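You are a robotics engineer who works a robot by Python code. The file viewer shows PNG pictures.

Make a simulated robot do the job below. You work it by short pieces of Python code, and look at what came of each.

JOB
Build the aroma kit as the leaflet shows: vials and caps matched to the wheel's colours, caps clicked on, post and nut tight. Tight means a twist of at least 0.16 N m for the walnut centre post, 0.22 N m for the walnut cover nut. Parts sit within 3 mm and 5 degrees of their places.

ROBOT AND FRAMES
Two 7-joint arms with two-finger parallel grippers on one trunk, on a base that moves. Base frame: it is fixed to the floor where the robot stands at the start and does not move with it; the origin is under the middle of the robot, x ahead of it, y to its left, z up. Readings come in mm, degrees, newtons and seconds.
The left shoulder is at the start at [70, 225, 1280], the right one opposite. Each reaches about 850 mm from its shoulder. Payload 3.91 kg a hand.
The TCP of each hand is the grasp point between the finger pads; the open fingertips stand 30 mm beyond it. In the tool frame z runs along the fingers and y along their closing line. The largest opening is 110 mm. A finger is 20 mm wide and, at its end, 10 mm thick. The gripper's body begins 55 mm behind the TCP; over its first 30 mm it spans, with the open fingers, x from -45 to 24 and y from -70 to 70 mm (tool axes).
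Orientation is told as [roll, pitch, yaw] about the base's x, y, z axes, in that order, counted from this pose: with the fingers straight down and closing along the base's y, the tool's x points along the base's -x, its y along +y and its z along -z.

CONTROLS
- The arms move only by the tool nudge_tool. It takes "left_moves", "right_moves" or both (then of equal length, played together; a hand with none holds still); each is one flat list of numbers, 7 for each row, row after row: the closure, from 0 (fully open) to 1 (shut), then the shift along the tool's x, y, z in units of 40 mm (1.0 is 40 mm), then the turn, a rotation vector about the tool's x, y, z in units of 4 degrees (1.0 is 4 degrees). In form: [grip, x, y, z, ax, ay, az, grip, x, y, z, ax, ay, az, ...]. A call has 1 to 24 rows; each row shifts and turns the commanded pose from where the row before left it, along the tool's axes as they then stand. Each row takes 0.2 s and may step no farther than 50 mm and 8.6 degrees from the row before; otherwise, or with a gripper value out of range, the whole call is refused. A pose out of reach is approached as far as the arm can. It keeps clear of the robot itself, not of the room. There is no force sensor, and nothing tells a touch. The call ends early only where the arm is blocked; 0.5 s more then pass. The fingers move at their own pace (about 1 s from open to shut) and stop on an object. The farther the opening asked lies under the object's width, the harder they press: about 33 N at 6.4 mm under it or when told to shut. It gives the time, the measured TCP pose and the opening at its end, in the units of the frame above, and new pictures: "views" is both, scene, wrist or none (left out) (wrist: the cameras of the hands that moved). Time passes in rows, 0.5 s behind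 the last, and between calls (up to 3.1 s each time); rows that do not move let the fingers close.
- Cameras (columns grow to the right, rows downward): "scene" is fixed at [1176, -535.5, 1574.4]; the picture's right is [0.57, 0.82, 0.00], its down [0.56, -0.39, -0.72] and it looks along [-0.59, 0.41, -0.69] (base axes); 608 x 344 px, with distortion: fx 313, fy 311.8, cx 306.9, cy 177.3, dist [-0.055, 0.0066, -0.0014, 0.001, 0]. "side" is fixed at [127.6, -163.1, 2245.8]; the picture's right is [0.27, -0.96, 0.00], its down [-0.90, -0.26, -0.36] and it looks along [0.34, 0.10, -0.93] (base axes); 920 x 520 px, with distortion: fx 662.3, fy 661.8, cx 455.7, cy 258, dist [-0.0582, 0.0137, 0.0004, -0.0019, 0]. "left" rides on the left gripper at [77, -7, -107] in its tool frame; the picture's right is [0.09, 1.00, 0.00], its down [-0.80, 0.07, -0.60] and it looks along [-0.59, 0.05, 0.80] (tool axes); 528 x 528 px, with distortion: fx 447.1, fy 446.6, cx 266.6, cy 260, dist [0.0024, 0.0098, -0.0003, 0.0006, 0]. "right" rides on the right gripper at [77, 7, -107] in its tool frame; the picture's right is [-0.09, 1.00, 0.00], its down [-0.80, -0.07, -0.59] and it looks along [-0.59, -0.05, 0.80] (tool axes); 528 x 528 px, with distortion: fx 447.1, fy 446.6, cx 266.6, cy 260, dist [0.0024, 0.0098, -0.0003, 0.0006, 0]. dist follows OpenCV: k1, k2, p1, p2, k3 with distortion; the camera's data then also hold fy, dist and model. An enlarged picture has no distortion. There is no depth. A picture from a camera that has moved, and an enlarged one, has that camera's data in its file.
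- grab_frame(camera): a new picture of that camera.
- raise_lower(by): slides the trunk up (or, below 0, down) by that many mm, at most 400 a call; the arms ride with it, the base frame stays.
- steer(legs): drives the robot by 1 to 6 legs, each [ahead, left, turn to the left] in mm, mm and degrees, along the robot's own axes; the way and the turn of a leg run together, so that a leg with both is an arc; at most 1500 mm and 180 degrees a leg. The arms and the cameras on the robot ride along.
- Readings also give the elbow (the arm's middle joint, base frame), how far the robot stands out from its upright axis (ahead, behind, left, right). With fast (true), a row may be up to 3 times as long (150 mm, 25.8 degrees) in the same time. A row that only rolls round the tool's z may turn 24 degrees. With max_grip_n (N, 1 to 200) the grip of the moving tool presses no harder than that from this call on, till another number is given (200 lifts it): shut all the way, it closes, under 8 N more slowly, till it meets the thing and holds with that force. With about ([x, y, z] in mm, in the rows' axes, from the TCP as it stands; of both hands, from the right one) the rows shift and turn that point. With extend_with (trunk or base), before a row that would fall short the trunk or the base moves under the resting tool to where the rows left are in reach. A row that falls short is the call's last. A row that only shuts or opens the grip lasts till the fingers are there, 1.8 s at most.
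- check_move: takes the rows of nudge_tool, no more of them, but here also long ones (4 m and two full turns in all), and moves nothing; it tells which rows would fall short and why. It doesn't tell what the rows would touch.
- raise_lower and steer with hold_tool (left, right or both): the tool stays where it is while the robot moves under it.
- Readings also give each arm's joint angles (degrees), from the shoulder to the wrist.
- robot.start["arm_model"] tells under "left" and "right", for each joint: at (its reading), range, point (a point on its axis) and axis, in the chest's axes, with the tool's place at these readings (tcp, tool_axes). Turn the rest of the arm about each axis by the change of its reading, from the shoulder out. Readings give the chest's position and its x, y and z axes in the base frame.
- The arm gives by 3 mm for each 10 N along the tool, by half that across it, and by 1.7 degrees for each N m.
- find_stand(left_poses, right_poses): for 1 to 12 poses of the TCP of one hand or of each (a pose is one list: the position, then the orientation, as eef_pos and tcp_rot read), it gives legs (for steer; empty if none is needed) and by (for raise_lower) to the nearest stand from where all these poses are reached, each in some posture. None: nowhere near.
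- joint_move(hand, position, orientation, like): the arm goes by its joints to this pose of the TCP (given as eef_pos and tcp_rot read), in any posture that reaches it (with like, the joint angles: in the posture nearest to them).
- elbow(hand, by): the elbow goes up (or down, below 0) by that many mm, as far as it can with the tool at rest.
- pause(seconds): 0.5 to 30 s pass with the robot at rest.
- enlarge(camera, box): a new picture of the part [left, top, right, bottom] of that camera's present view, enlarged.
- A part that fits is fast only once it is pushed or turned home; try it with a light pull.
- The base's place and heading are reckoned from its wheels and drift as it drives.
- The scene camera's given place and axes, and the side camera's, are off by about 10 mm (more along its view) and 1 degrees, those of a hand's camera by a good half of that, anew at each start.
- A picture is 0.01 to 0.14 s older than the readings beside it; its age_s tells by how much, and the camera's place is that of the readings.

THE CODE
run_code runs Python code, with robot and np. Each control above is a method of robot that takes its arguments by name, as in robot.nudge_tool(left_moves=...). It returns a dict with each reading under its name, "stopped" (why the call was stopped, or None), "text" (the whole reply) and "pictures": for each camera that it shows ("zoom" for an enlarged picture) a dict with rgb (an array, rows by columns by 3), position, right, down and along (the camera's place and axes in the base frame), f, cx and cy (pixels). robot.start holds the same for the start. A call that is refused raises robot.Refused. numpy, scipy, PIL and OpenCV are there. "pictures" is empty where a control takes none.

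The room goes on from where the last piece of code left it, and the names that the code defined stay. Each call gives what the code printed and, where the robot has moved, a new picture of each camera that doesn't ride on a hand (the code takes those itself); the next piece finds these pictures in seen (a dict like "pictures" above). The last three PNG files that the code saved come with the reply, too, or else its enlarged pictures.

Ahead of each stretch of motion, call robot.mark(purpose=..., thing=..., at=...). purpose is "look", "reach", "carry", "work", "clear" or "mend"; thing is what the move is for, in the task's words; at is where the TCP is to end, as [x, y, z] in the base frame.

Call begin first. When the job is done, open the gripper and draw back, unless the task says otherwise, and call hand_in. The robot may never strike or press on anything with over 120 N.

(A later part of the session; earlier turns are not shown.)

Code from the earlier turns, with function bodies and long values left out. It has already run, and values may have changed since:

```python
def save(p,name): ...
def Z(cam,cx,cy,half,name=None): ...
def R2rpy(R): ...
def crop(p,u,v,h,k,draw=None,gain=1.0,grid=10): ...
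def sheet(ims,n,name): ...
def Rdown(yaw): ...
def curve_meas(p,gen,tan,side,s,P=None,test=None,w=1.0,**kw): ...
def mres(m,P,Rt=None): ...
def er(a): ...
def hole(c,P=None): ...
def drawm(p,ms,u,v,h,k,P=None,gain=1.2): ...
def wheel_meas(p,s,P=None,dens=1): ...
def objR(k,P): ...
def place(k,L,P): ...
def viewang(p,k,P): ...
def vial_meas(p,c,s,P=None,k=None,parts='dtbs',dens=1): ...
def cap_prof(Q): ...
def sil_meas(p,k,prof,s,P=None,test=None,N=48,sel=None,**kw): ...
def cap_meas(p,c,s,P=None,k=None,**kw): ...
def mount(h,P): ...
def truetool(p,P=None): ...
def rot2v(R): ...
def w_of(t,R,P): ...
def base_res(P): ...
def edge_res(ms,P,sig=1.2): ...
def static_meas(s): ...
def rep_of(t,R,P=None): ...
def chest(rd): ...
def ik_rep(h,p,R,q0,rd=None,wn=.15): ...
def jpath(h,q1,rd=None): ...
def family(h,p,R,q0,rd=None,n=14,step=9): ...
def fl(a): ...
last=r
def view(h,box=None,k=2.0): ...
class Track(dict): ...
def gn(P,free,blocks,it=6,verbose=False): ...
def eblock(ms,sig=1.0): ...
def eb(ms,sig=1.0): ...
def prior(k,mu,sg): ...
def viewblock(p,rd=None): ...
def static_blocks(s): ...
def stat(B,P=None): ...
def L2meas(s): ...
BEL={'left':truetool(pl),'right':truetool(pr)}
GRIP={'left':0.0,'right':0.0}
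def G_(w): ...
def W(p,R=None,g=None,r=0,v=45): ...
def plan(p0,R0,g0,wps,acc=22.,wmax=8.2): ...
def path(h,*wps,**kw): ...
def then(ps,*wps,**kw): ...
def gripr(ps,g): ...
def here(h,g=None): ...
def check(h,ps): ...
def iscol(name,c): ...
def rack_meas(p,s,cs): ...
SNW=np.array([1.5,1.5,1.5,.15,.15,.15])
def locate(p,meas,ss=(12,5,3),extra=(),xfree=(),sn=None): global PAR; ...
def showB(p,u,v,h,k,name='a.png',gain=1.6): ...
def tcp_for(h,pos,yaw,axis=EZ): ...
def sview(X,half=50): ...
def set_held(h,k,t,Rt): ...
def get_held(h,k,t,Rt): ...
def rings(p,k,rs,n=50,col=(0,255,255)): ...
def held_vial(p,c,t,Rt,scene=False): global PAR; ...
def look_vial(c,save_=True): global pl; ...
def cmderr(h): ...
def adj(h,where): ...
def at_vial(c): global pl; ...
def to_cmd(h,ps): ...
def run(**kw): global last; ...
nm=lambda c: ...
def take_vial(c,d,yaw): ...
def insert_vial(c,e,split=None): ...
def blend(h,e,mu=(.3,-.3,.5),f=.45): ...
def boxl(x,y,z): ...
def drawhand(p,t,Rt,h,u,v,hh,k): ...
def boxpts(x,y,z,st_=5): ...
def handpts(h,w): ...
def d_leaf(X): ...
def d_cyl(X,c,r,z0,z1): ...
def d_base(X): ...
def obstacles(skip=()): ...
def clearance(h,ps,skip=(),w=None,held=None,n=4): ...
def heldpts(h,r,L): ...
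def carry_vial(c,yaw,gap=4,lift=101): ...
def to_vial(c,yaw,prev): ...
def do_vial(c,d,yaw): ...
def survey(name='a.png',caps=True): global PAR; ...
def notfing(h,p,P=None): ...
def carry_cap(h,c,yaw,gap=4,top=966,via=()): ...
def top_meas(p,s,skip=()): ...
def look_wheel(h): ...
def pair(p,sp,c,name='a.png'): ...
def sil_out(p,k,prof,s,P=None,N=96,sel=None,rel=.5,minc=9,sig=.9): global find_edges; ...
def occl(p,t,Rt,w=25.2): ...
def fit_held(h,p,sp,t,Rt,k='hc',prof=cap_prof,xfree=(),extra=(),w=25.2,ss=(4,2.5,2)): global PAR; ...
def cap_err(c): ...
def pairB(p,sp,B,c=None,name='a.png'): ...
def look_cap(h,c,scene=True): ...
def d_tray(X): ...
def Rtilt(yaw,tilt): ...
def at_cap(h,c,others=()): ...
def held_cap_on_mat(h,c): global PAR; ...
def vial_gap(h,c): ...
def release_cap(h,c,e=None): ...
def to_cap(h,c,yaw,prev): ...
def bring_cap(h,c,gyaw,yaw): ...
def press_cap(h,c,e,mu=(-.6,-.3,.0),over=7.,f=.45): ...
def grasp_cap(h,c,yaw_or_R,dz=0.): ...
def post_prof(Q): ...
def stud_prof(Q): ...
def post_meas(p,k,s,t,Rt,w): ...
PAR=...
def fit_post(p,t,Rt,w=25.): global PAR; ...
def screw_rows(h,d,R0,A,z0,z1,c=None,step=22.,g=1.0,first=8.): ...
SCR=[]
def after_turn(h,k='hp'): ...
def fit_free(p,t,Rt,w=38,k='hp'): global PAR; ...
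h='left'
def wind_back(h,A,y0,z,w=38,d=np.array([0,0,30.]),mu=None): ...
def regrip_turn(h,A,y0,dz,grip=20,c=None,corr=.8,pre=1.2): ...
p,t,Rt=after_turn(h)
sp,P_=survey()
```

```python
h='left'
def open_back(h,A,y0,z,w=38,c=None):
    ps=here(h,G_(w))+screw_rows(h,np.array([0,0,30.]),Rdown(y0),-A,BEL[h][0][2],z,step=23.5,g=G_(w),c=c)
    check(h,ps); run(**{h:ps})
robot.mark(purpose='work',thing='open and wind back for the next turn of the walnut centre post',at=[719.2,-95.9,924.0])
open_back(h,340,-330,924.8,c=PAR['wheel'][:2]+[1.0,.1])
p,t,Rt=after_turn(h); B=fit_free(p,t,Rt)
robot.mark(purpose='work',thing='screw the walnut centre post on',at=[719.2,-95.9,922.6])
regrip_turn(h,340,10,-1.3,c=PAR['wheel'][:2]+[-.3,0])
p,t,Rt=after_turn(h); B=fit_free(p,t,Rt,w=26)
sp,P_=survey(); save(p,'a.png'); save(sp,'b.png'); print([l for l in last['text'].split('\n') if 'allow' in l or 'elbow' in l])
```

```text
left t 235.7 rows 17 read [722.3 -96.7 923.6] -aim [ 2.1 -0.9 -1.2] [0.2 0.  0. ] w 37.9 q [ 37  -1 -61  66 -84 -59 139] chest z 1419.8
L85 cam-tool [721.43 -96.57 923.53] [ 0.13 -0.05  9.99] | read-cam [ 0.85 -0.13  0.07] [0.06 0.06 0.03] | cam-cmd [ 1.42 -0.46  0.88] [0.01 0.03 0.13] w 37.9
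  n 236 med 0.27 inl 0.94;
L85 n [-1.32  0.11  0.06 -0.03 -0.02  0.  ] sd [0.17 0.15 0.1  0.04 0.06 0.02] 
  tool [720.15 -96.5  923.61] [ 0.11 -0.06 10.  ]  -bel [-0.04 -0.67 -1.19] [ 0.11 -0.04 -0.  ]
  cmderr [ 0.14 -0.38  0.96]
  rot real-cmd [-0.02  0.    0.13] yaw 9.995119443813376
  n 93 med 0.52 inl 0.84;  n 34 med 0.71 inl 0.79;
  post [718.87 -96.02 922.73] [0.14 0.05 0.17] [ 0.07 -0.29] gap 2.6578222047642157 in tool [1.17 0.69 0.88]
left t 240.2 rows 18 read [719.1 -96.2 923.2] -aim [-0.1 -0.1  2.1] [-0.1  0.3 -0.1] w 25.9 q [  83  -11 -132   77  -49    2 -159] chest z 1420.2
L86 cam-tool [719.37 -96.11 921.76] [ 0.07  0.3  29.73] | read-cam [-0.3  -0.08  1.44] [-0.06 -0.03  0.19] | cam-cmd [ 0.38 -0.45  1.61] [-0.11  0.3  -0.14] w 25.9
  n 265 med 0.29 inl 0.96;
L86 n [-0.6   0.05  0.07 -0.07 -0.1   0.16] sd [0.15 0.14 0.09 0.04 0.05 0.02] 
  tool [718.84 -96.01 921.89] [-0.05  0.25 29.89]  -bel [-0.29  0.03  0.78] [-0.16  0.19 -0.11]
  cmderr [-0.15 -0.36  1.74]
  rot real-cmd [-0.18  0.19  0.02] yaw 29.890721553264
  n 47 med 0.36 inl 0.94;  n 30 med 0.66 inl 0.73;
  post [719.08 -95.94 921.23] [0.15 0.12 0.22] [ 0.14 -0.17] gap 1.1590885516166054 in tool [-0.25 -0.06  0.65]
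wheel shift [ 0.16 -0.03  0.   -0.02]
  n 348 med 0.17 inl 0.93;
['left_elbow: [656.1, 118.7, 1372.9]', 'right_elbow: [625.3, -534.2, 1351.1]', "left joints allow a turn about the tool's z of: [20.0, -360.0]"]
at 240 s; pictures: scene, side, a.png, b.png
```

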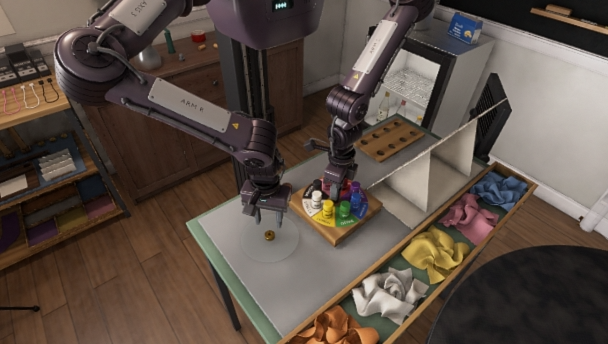

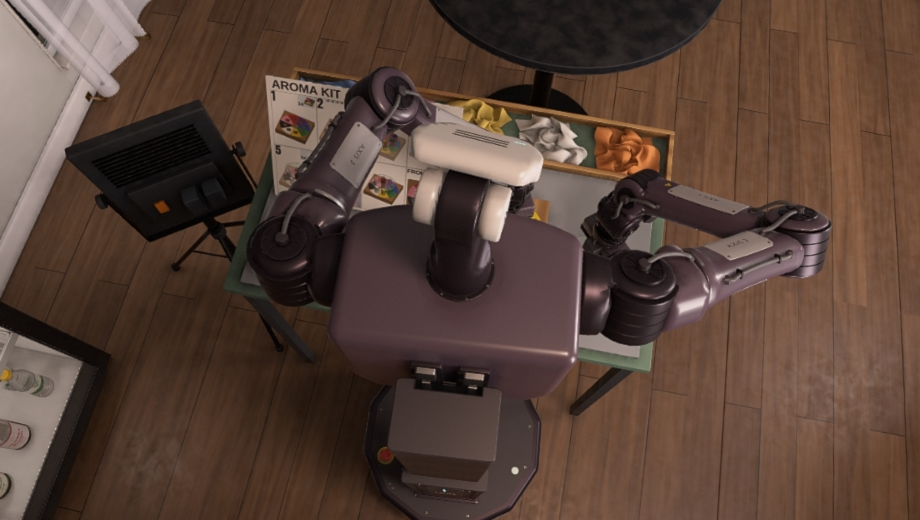

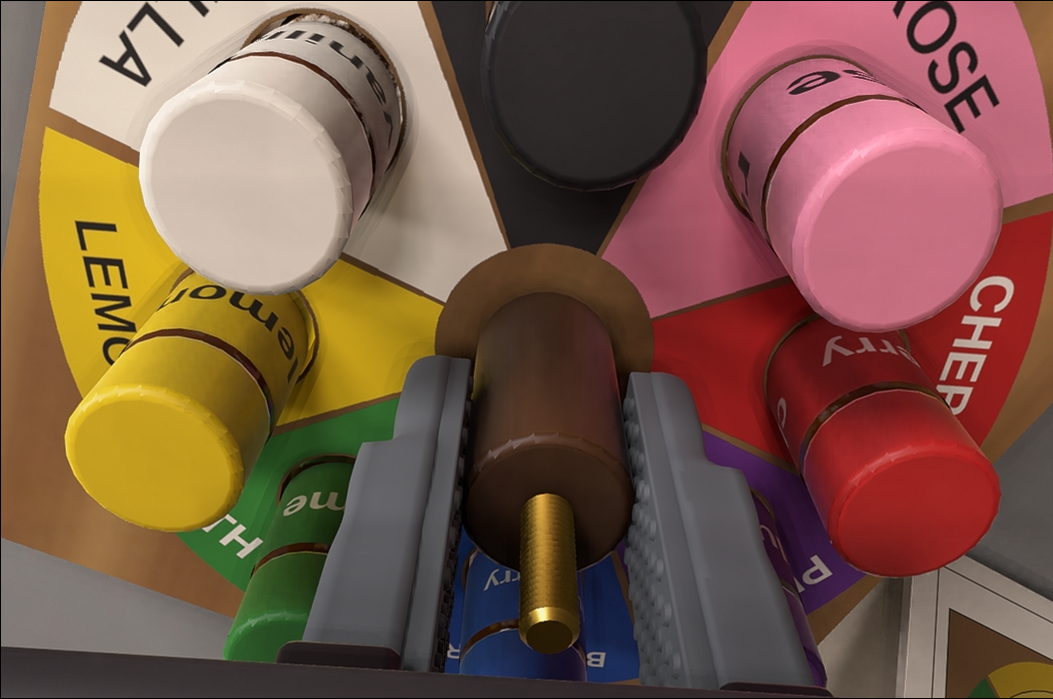

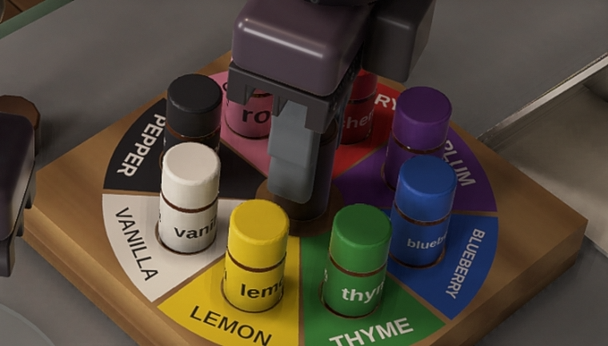

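```python
h='left'
robot.mark(purpose='work',thing='open and wind back for the next turn of the walnut centre post',at=[719.2,-95.9,923.0])
open_back(h,340,-330,923.6,c=PAR['wheel'][:2]+[0.2,.2]); print(last['left_elbow'])
p,t,Rt=after_turn(h); B=fit_free(p,t,Rt)
robot.mark(purpose='work',thing='screw the walnut centre post on',at=[719.2,-95.9,921.6])
regrip_turn(h,230,10,-.9,c=PAR['wheel'][:2]+[-.1,0],pre=2.)
p,t,Rt=after_turn(h); B=fit_free(p,t,Rt,w=26)
sp,P_=survey(); save(p,'a.png'); save(sp,'b.png'); print([l for l in last['text'].split('\n') if 'allow' in l or 'elbow' in l])
```

```text
left t 244.5 rows 17 read [719.4 -95.1 922.3] -aim [-0.   0.6 -1.3] [ 0.1 -0.1  0. ] w 37.7 q [ 36  -1 -60  66 -84 -60 138] chest z 1420.0
[538.5, 143.5, 1183.5]
L87 cam-tool [717.92 -94.93 919.94] [0.12 0.02 9.97] | read-cam [ 1.46 -0.16  2.36] [ 0.   -0.12  0.05] | cam-cmd [-1.61  0.44 -1.92] [-0.07  0.24 -0.01] w 37.7
  n 235 med 0.28 inl 0.93;
L87 n [-0.35 -0.66  1.27 -0.01 -0.16  0.06] sd [0.17 0.14 0.09 0.04 0.06 0.02] 
  tool [717.84 -95.53 921.42] [ 0.08 -0.13 10.04]  -bel [-1.54  0.2  -2.18] [ 0.1  -0.12  0.04]
  cmderr [-1.69 -0.16 -0.45]
  rot real-cmd [-0.08  0.08  0.06] yaw 10.038104052748668
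  n 94 med 0.37 inl 0.82;  n 26 med 0.77 inl 0.69;
  post [718.95 -95.95 921.56] [0.14 0.05 0.17] [ 0.04 -0.17] gap 1.489448024239664 in tool [-1.02 -0.61 -0.14]
left t 248.5 rows 14 read [719.9 -95.3 920.9] -aim [1.  0.6 2.4] [-0.1  0.1 -0.1] w 25.9 q [  68   -2 -108   72  -66  -16  -66] chest z 1420.3
L88 cam-tool [720.63 -97.35 921.41] [  0.03  -0.04 139.94] | read-cam [-0.75  2.06 -0.51] [-0.08  0.02 -0.01] | cam-cmd [ 0.1  -1.67  2.45] [-0.08  0.13 -0.01] w 25.9
  n 222 med 0.21 inl 0.9;
L88 n [-1.49  1.44 -0.54  0.04  0.15 -0.08] sd [0.17 0.16 0.1  0.05 0.06 0.02] 
  tool [718.93 -95.73 921.07] [  0.09  -0.18 139.85]  -bel [0.1  0.12 2.55] [ 0.05  0.19 -0.15]
  cmderr [-1.59 -0.04  2.11]
  rot real-cmd [-0.03  0.27 -0.09] yaw 139.85336264748986
  n 37 med 0.59 inl 0.78;  n 24 med 0.6 inl 0.67;
  post [719.58 -96.07 921.97] [0.16 0.11 0.25] [-0.13 -0.09] gap 1.895398386048555 in tool [ 0.71 -0.15 -0.9 ]
wheel shift [ 0.24 -0.02  0.   -0.03]
  n 363 med 0.16 inl 0.91;
['left_elbow: [633.7, 155.3, 1302.9]', 'right_elbow: [622.6, -532.3, 1346.4]', "left joints allow a turn about the tool's z of: [130.0, -290.0]"]
at 249 s; pictures: scene, side, a.png, b.png
```

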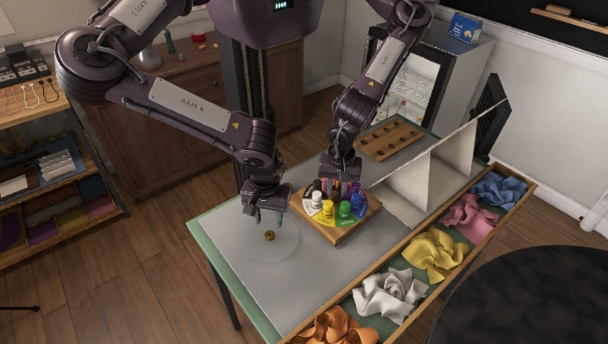

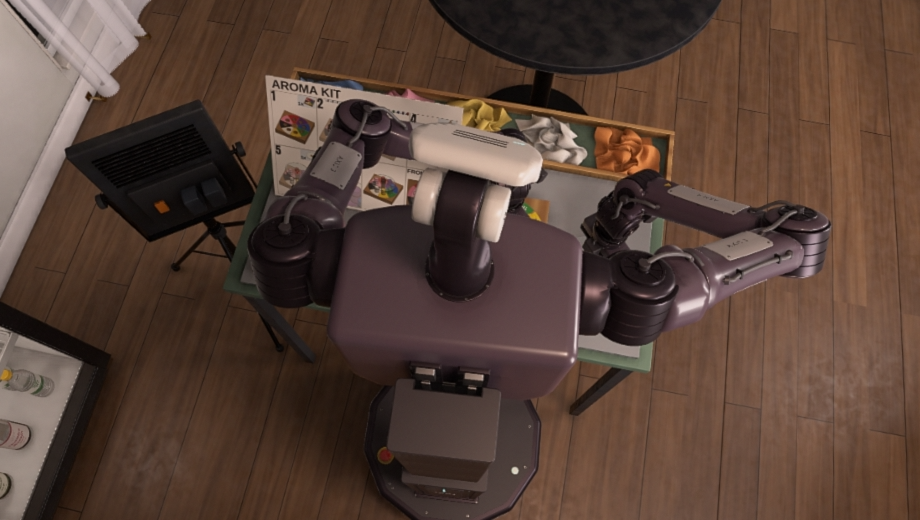

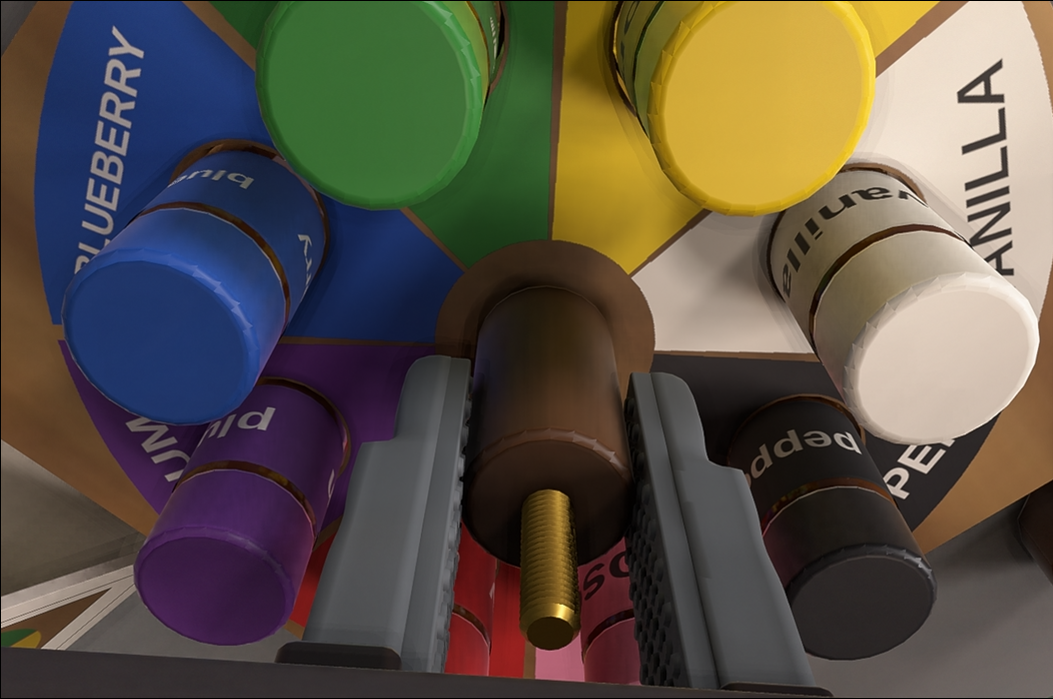

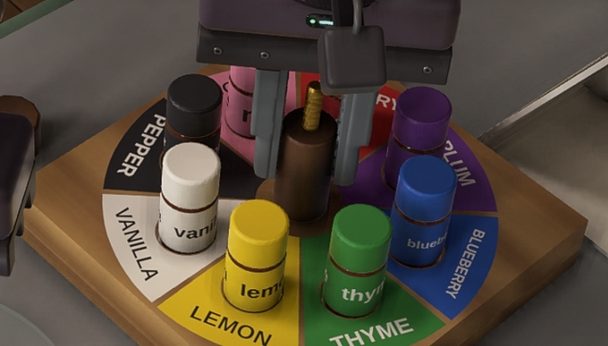

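```python
h='left'
def turn_on(h,A,y0,dz=0,dxy=(0,0),step=20,**kw):
    p0=BEL[h][0]
    ps=screw_rows(h,np.array([0,0,30.]),Rdown(y0),A,p0[2],p0[2]+dz,c=p0[:2]+dxy,step=step)
    # keep the commanded heading on the nominal one
    check(h,ps); run(**{h:ps},**kw)
y=-220
for i in range(2):
    turn_on(h,60,y,-.5,dxy=(-.4,0)); y-=60
    p,t,Rt=after_turn(h); B=fit_free(p,t,Rt,w=26)
    sp,P_=survey()
    if SCR[-1][5][2]>.4 or abs(P_['wheel'][3]-PAR['wheel'][3])>.3: break
save(p,'a.png'); save(sp,'b.png'); print(y,[l for l in last['text'].split('\n') if 'allow' in l or 'elbow' in l])
```

```text
left t 249.9 rows 5 read [720.4 -95.1 920.6] -aim [1.8 0.6 0. ] [-0.3 -0.   0.3] w 25.9 q [  76   -6 -121   75  -57   -6 -117] chest z 1420.4
L89 cam-tool [718.77 -95.22 920.42] [-0.16  0.16 80.25] | read-cam [1.61 0.12 0.18] [-0.13  0.08  0.07] | cam-cmd [-1.35  0.47  1.96] [-0.21  0.14  0.17] w 25.9
  n 255 med 0.22 inl 0.96;
L89 n [ 0.57 -0.41  0.34  0.05  0.02  0.09] sd [0.14 0.17 0.09 0.06 0.04 0.02] 
  tool [719.19 -95.53 920.83] [-0.14  0.11 80.34]  -bel [0.66 0.2  0.26] [-0.13 -0.11  0.34]
  cmderr [-0.94  0.16  2.37]
  rot real-cmd [-0.16  0.16  0.25] yaw 80.34023801934873
  n 49 med 0.38 inl 0.9;  n 33 med 0.65 inl 0.91;
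  post [719.17 -96.04 920.23] [0.03 0.19 0.22] [0.16 0.04] gap 0.15334578521469666 in tool [ 0.51 -0.06  0.6 ]
wheel shift [ 0.27 -0.03  0.   -0.04]
  n 335 med 0.16 inl 0.91;
left t 251.2 rows 5 read [720.6 -96.9 921. ] -aim [ 1.8 -1.4  0.7] [0. 0. 0.] w 25.9 q [  84  -11 -132   77  -49    2 -169] chest z 1419.2
L90 cam-tool [719.68 -95.54 920.71] [-0.04  0.1  20.06] | read-cam [ 0.89 -1.36  0.29] [ 0.07 -0.08 -0.03] | cam-cmd [-0.04  0.14  2.75] [-0.23  0.24  0.31] w 25.9
  n 264 med 0.29 inl 0.92;
L90 n [-0.21 -0.41 -0.19  0.03 -0.08  0.09] sd [0.16 0.14 0.09 0.04 0.05 0.02] 
  tool [719.56 -95.78 920.64] [-0.04  0.02 20.15]  -bel [ 0.77 -0.25  0.31] [-0.04  0.    0.15]
  cmderr [-0.16 -0.1   2.68]
  rot real-cmd [-0.21  0.16  0.4 ] yaw 20.14768429029654
  n 49 med 0.38 inl 0.92;  n 34 med 0.67 inl 0.79;
  post [719.09 -95.98 920.05] [0.17 0.09 0.22] [ 0.08 -0.05] gap -0.020989971345898084 in tool [ 0.51 -0.02  0.59]
wheel shift [ 0.28 -0.04  0.   -0.03]
  n 334 med 0.17 inl 0.93;
-340 ['left_elbow: [653.6, 114.0, 1372.4]', 'right_elbow: [625.9, -533.5, 1349.3]', "left joints allow a turn about the tool's z of: [10.0, -360.0]"]
at 251 s; pictures: scene, side, a.png, b.png
```

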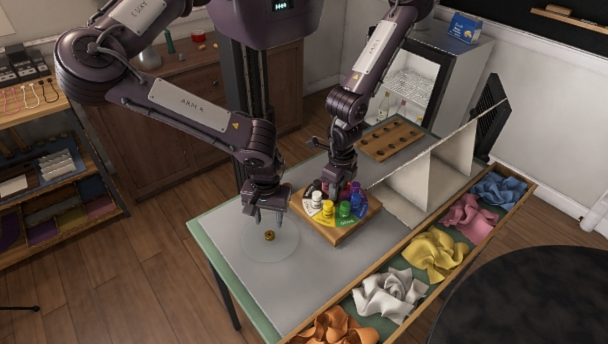

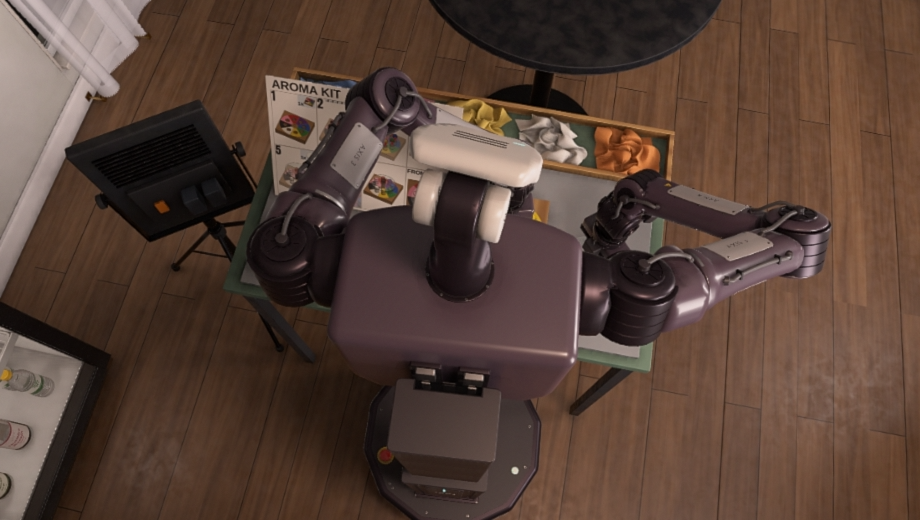

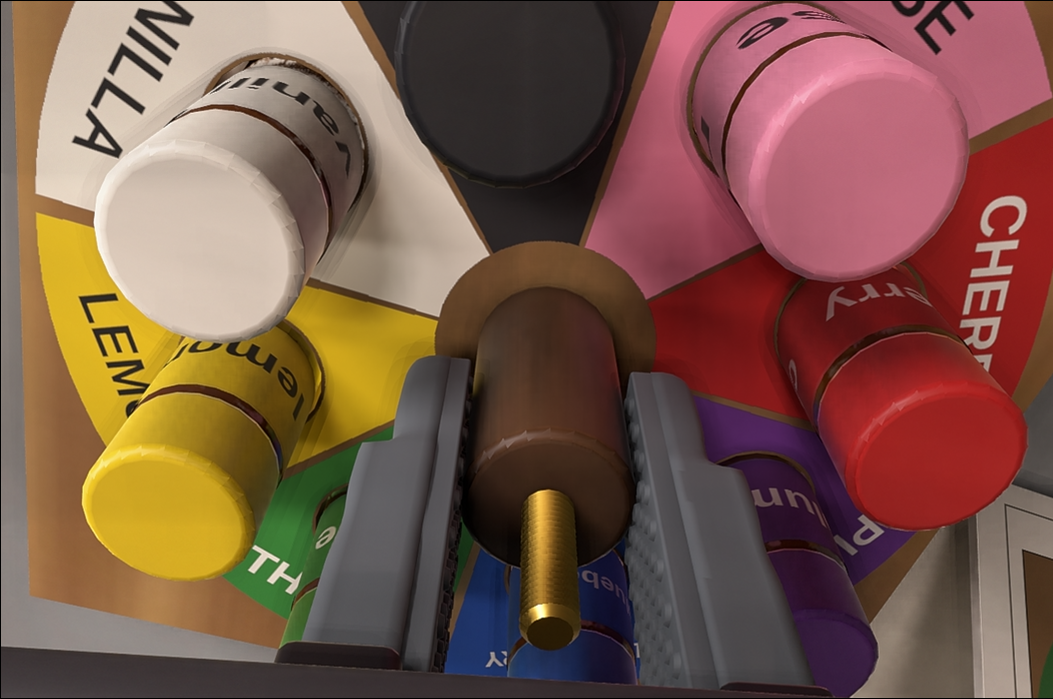

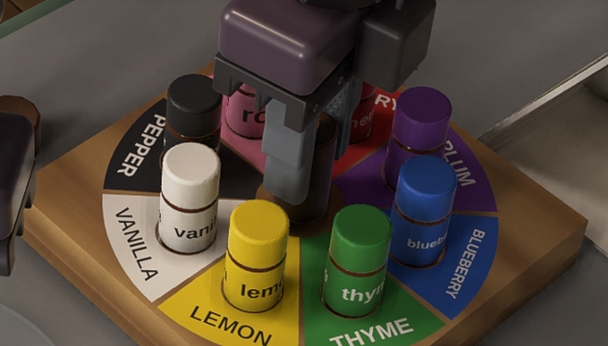

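```python
h='left'
robot.mark(purpose='work',thing='open and wind back for the last turn of the walnut centre post',at=[719.2,-95.9,922.0])
run(left=here(h,G_(38))); BEL[h]=(BEL[h][0]-[0,0,1.5],BEL[h][1])
p,t,Rt=after_turn(h); B=fit_free(p,t,Rt); pA=p
ps=screw_rows(h,np.array([0,0,30.]),Rdown(-340),-200,BEL[h][0][2],922.5,step=23.5,g=G_(38),c=PAR['wheel'][:2]+[.3,0])
check(h,ps); run(left=ps)
p,t,Rt=after_turn(h); B=fit_free(p,t,Rt)
save(pA,'a.png'); save(p,'b.png'); save(sview(PAR['wheel'][:3]+[0,0,25],26),'c.png')
```

```text
left t 252.2 rows 1 read [721.2 -95.4 917.8] -aim [ 1.6  0.4 -2.8] [ 0.1  0.1 -0.1] w 38.0 q [  83  -11 -132   77  -49    2 -169] chest z 1418.2
L91 cam-tool [719.94 -96.16 918.32] [ 0.07  0.26 20.05] | read-cam [ 1.24  0.76 -0.52] [ 0.08 -0.14 -0.02] | cam-cmd [ 0.21 -0.47  0.35] [-0.18  0.42  0.3 ] w 38.0
  n 258 med 0.29 inl 0.94;
L91 n [-0.66  0.45 -0.33  0.03 -0.18 -0.03] sd [0.16 0.13 0.09 0.04 0.06 0.02] 
  tool [719.64 -95.67 918.22] [ 0.04  0.08 20.02]  -bel [ 0.07  0.11 -0.92] [ 0.05  0.09 -0.13]
  cmderr [-0.09  0.01  0.26]
  rot real-cmd [-0.15  0.25  0.27] yaw 20.02010080446756
  n 92 med 0.3 inl 0.89;  n 28 med 0.82 inl 0.61;
  post [718.96 -96.01 920.11] [0.13 0.07 0.16] [ 0.08 -0.17] gap 0.03775695981244098 in tool [ 0.75 -0.08 -1.89]
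left t 254.7 rows 10 read [721.2 -96.4 923.2] -aim [ 1.7 -0.5  0.7] [-0.  -0.1  0. ] w 38.0 q [ 55   1 -89  70 -76 -33   4] chest z 1418.2
L92 cam-tool [721.4  -97.14 922.71] [  -0.09    0.1  -140.13] | read-cam [-0.23  0.75  0.49] [-0.14 -0.12  0.16] | cam-cmd [ 1.83 -1.2   0.47] [-0.02  0.23  0.14] w 38.0
  n 236 med 0.27 inl 0.9;
L92 n [-1.12  1.25  0.29 -0.01  0.03  0.06] sd [0.15 0.17 0.1  0.05 0.05 0.02] 
  tool [720.28 -95.96 923.04] [  -0.1     0.07 -140.07]  -bel [ 0.8  -0.03  0.54] [ 0.12  0.02 -0.07]
  cmderr [ 0.71 -0.02  0.8 ]
  rot real-cmd [-0.03  0.26  0.2 ] yaw -140.07064773156776
  n 93 med 0.23 inl 0.9;  n 34 med 0.6 inl 0.76;
  post [719.42 -95.72 920.47] [0.1  0.1  0.17] [ 0.02 -0.01] gap 0.3928362800902505 in tool [-0.51 -0.73  2.58]
at 255 s; pictures: scene, side, a.png, b.png, c.png
```

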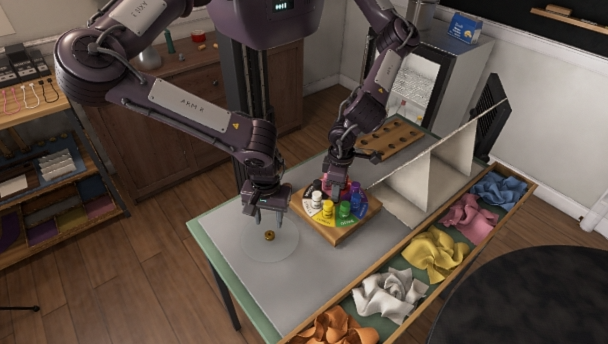

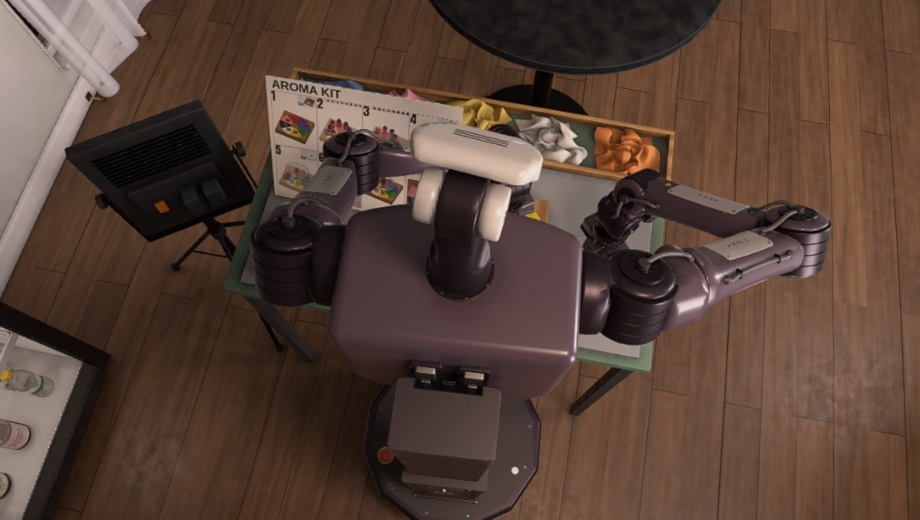

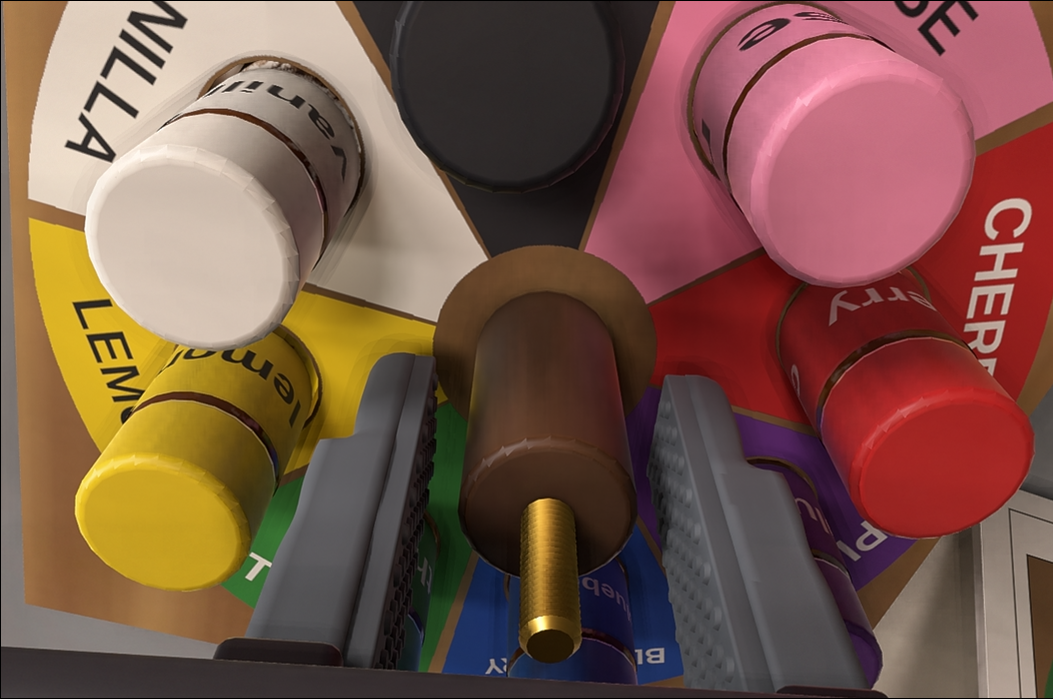

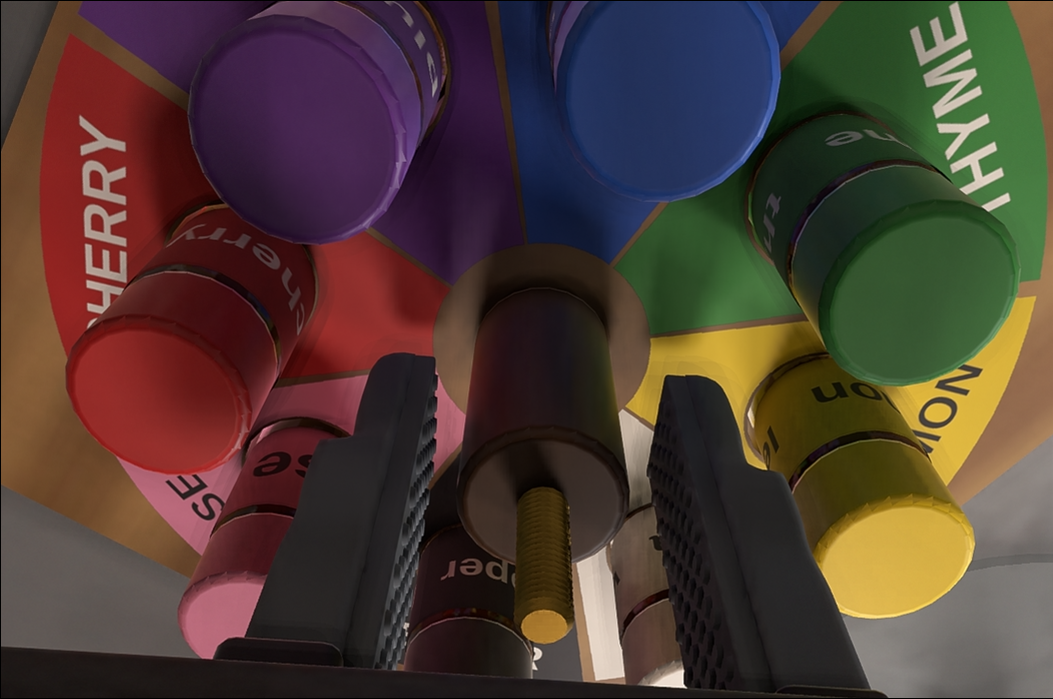

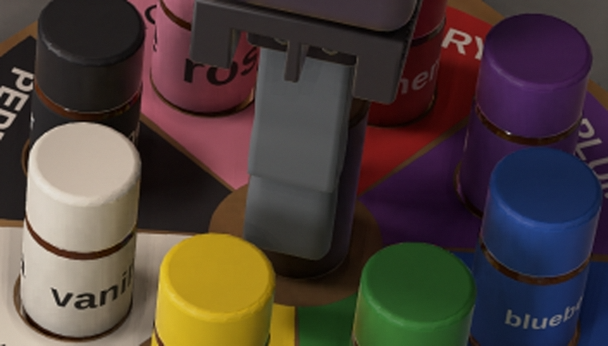

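```python
h='left'
robot.mark(purpose='work',thing='tighten the walnut centre post',at=[719.2,-95.9,922.5])
y=-140; PS=[]
regrip_turn(h,35,y,-.2,pre=1.8); y-=35
for i in range(4):
    p,t,Rt=after_turn(h); PS.append(p)
    sp,P_=survey()
    if SCR[-1][5][2]>.55 or abs(P_['wheel'][3]-PAR['wheel'][3])>.3 or i==3: break
    turn_on(h,35,y,-.2); y-=35
sheet([crop(q,547,470,190,1.3,gain=1.8,grid=0) for q in PS],2,'a.png'); save(sp,'b.png'); print(y,[l for l in last['text'].split('\n') if 'allow' in l or 'elbow' in l])
```

```text
left t 256.9 rows 5 read [720.2 -95.8 924.1] -aim [0.8 0.1 3.1] [ 0.  -0.1  0.1] w 26.0 q [ 60   1 -96  71 -73 -27 -28] chest z 1418.1
L93 cam-tool [720.68 -96.72 922.95] [   0.07    0.23 -175.04] | read-cam [-0.51  0.93  1.15] [0.05 0.14 0.16] | cam-cmd [ 1.99 -0.81  2.7 ] [-0.07  0.02  0.16] w 26.0
  n 215 med 0.33 inl 0.92;
L93 n [-1.32  0.73 -0.25  0.    0.22  0.04] sd [0.18 0.15 0.1  0.04 0.06 0.02] 
  tool [718.97 -96.03 922.99] [   0.04    0.02 -175.  ]  -bel [-0.43 -0.1   1.94] [-0.04 -0.02  0.  ]
  cmderr [ 0.27 -0.12  2.75]
  rot real-cmd [-0.07  0.24  0.2 ] yaw -174.99960633919906
wheel shift [ 0.32 -0.07  0.   -0.04]
  n 335 med 0.15 inl 0.93;
left t 257.9 rows 3 read [719.9 -96.8 923.2] -aim [ 0.9 -0.8  0.4] [-0.4 -0.2  0.4] w 26.1 q [  64    0 -103   72  -69  -21  -58] chest z 1418.4
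L94 cam-tool [721.01 -96.71 921.87] [  0.05   0.37 150.5 ] | read-cam [-1.14 -0.09  1.33] [-0.15  0.05 -0.07] | cam-cmd [ 2.31 -0.79  1.82] [-0.3  -0.06  0.7 ] w 26.1
  n 268 med 0.25 inl 0.93;
L94 n [-1.17  0.65  0.72 -0.03  0.06  0.05] sd [0.16 0.14 0.09 0.04 0.05 0.02] 
  tool [719.7  -96.17 922.65] [  0.11   0.33 150.54]  -bel [ 0.73 -0.13 -0.14] [-0.26 -0.23  0.54]
  cmderr [ 1.   -0.25  2.61]
  rot real-cmd [-0.33  0.    0.74] yaw 150.54278358417486
wheel shift [ 0.33 -0.07  0.   -0.04]
  n 362 med 0.17 inl 0.9;
-210 ['left_elbow: [625.8, 164.1, 1284.6]', 'right_elbow: [622.6, -535.2, 1345.3]', "left joints allow a turn about the tool's z of: [140.0, -280.0]"]
at 258 s; pictures: scene, side, a.png, b.png
```

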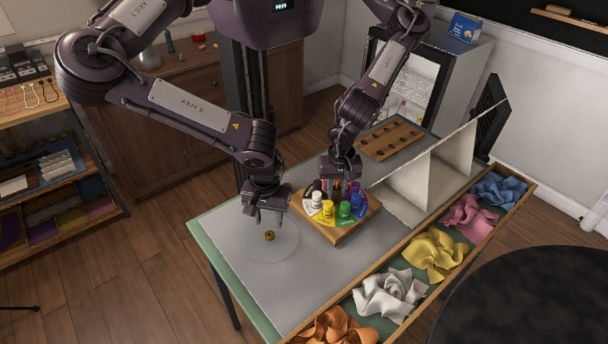

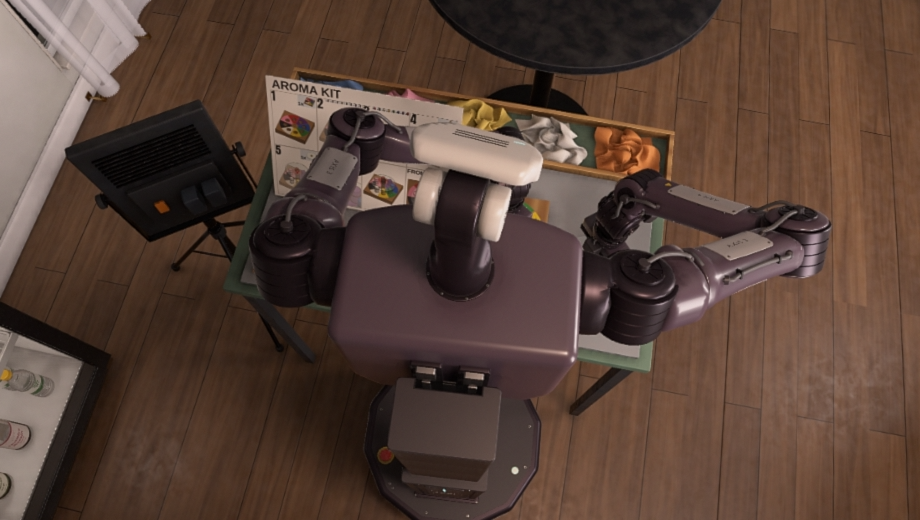

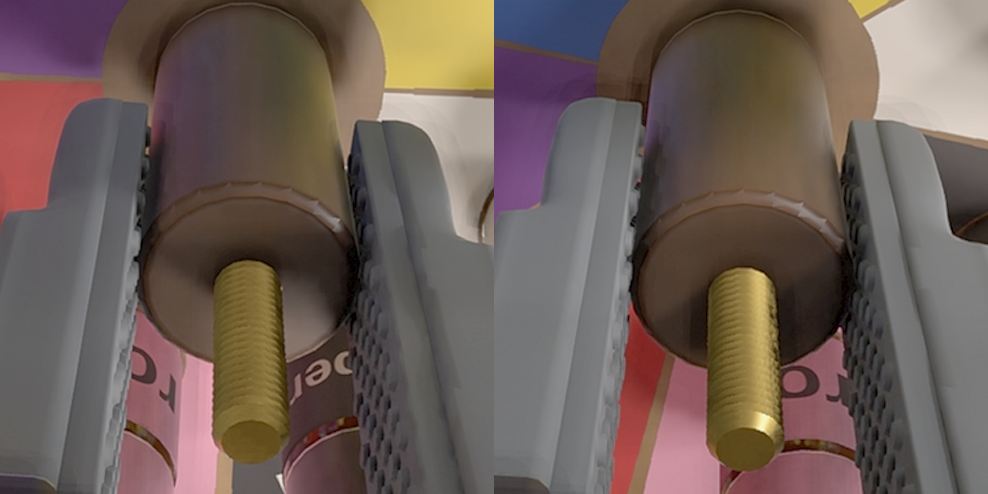

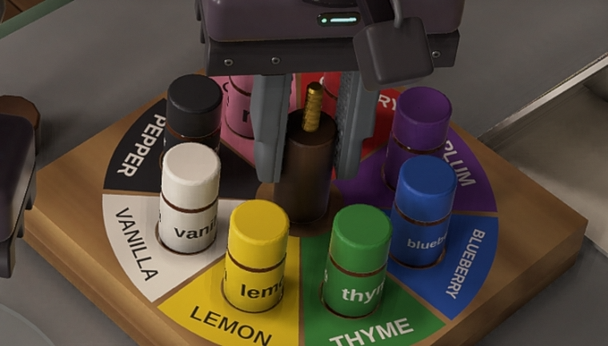

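```python
h='left'
p0,R0=BEL[h]
ps=screw_rows(h,np.array([0,0,30.]),R0,8,p0[2],p0[2],c=p0[:2])
run(left=ps)
p,t,Rt=after_turn(h); PS.append(p); B=fit_free(p,t,Rt,w=26)
sp,P_=survey()
z1=Z('left',273,250,60,'c.png')
sheet([crop(q,547,500,120,2.5,gain=2.0,grid=0) for q in PS[-2:]],2,'a.png'); save(sp,'b.png')
```

```text
left t 258.4 rows 1 read [720.  -97.  923.1] -aim [ 0.4 -1.   0.4] [-0.1 -0.1  0.1] w 25.8 q [  65    0 -105   72  -68  -19  -65] chest z 1418.5
L95 cam-tool [719.51 -97.63 923.02] [  0.13   0.41 142.61] | read-cam [0.46 0.63 0.08] [-0.04 -0.09  0.02] | cam-cmd [ 0.91 -1.86  2.98] [-0.39 -0.04  0.81] w 25.8
  n 245 med 0.22 inl 0.95;
L95 n [ 0.37  1.26 -0.6   0.08  0.03  0.09] sd [0.16 0.14 0.09 0.05 0.05 0.02] 
  tool [719.75 -96.34 922.52] [  0.09   0.33 142.7 ]  -bel [ 0.15 -0.32 -0.14] [ 0.01 -0.02  0.16]
  cmderr [ 1.16 -0.57  2.47]
  rot real-cmd [-0.32 -0.01  0.9 ] yaw 142.70203951459683
  n 49 med 0.24 inl 0.86;  n 34 med 0.65 inl 0.82;
  post [719.39 -96.   919.88] [0.16 0.1  0.22] [-0.05  0.03] gap -0.19454834681960165 in tool [-0.5  -0.05  2.63]
wheel shift [ 0.33 -0.07  0.   -0.05]
  n 364 med 0.17 inl 0.9;
at 258 s; pictures: scene, side, c.png, a.png, b.png
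```

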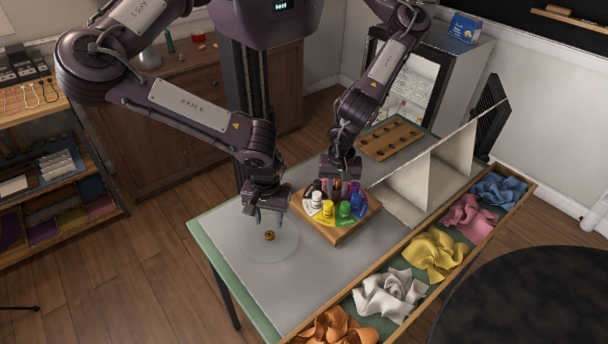

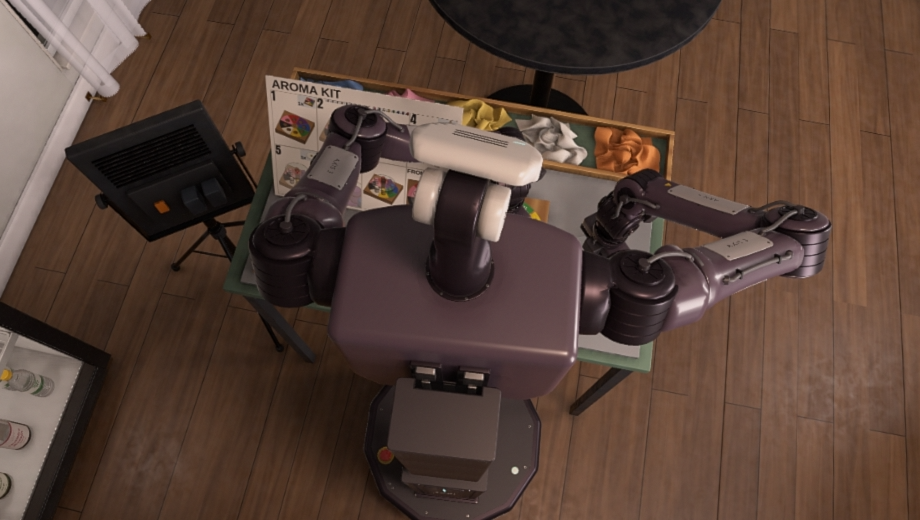

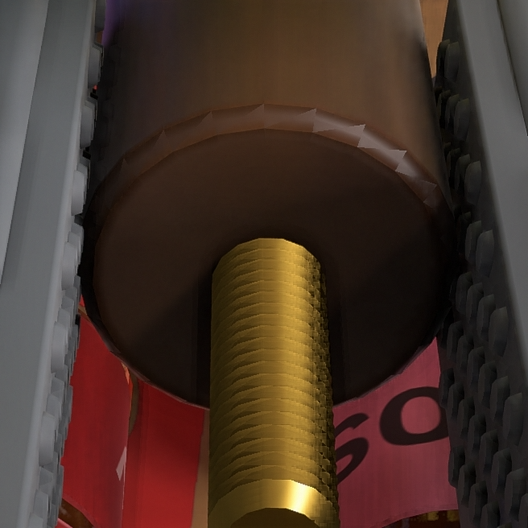

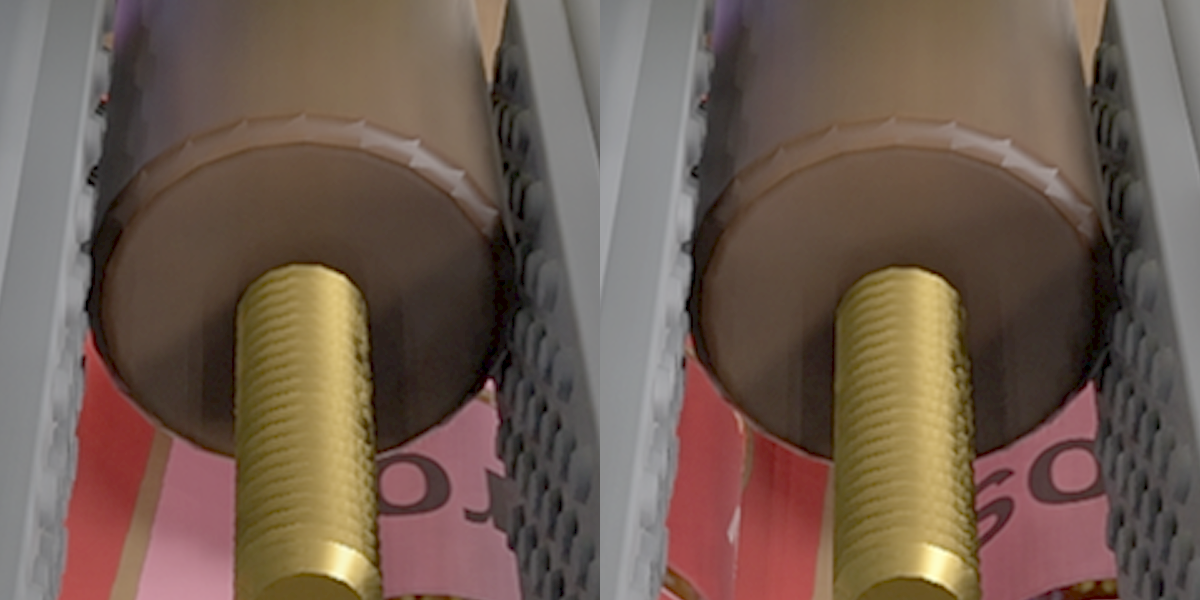

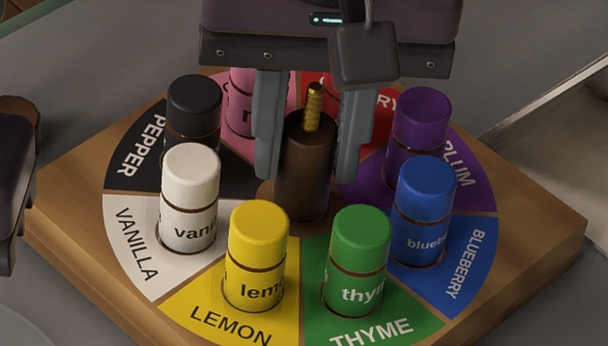

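```python
h='left'
robot.mark(purpose='clear',thing='let go of the walnut centre post',at=[719.5,-96.0,921.0])
y0=R2rpy(BEL[h][1])[2]
run(left=here(h,G_(38))); BEL[h]=(BEL[h][0]-[0,0,1.5],BEL[h][1])
p,t,Rt=after_turn(h); B=fit_free(p,t,Rt)
print('spring-back',y0-R2rpy(Rt)[2],'-> N m',(y0-R2rpy(Rt)[2])/1.7)
pr=view('right',[0,0,528,420]); save(pr,'a.png')
save(sview(PAR['knob'],45),'b.png')
```

```text
left t 259.1 rows 1 read [720.7 -94.9 920.7] -aim [ 0.9  1.4 -1.8] [ 0.   0.  -0.6] w 38.1 q [  65    0 -105   73  -68  -20  -66] chest z 1418.4
L96 cam-tool [719.7  -96.46 920.74] [  0.06   0.31 142.12] | read-cam [ 0.98  1.56 -0.04] [-0.03  0.04  0.01] | cam-cmd [ 1.11 -0.69  0.7 ] [-0.28 -0.01  0.32] w 38.1
  n 240 med 0.21 inl 0.92;
L96 n [-0.65  0.96  0.04  0.02  0.06  0.02] sd [0.15 0.15 0.09 0.05 0.05 0.02] 
  tool [718.93 -95.48 920.86] [  0.08   0.26 142.14]  -bel [-0.82  0.85 -0.15] [ 0.05  0.06 -0.57]
  cmderr [0.34 0.28 0.82]
  rot real-cmd [-0.26  0.05  0.34] yaw 142.13574269465997
  n 96 med 0.27 inl 0.86;  n 33 med 0.63 inl 0.76;
  post [719.31 -95.95 919.78] [0.12 0.07 0.16] [-0.03 -0.  ] gap -0.29289818244342314 in tool [0.58 0.13 1.09]
spring-back 0.5662968199368663 -> N m 0.3331157764334508
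R97 cam-tool [ 708.45 -309.76  924.5 ] [ -0.08  -0.15 134.83] | read-cam [0.6  0.12 0.2 ] [-0.09  0.02  0.09] | cam-cmd [-0.2  -0.71 -1.52] [ 0.19  0.16 -0.22] w 45.9
at 259 s; pictures: scene, side, a.png, b.png
```

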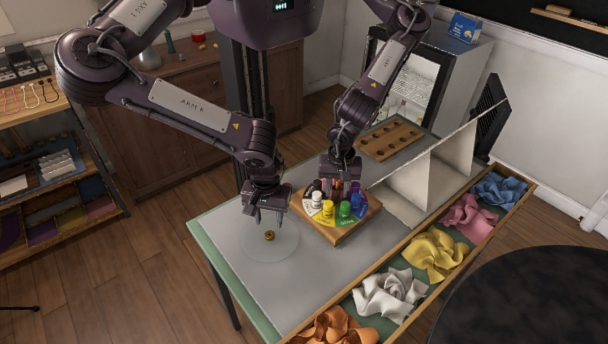

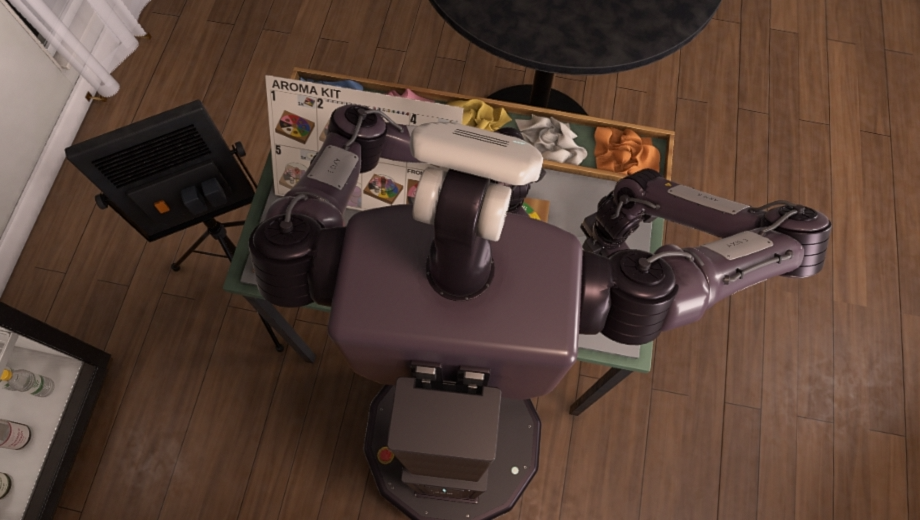

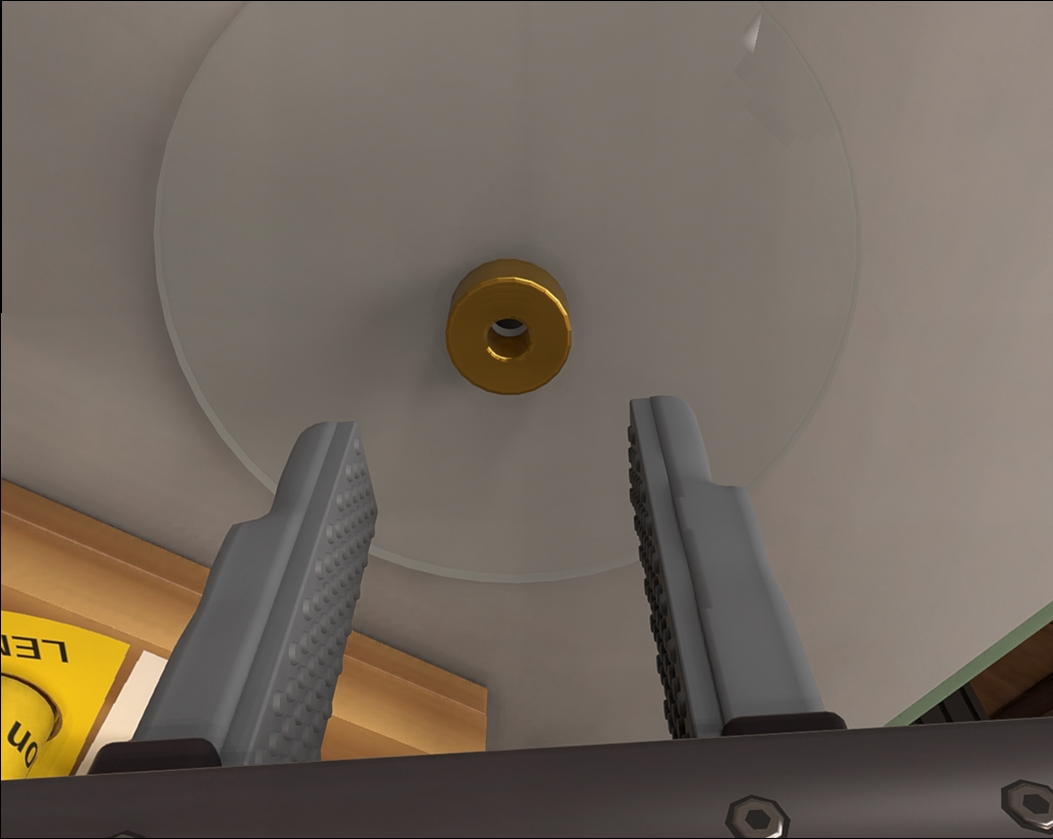

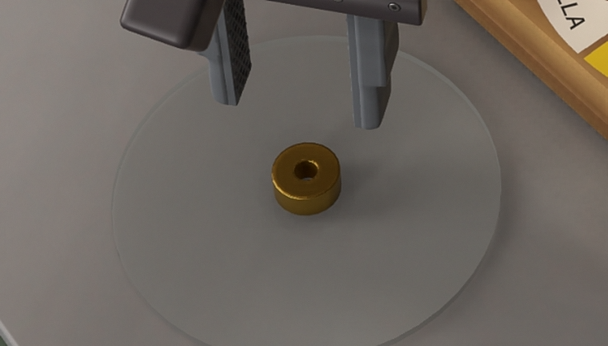

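```python
print(SNW)
sk=sview(PAR['knob']-[0,0,6],14); save(sk,'b.png'); print({k:v for k,v in sk.items() if k!='rgb'})
zr=Z('right',255,163,50,'a.png')
```

```text
[1.5  1.5  1.5  0.15 0.15 0.15]
{'position': array([1176. , -535.5, 1574.4]), 'right': array([0.57, 0.82, 0.  ]), 'down': array([ 0.56, -0.39, -0.72]), 'along': array([-0.59,  0.41, -0.69]), 'f': 4526.5, 'cx': 844.7, 'cy': -679.8, 'age_s': 0.035, 'cam': 'scene'}
at 259 s; pictures: b.png, a.png
```

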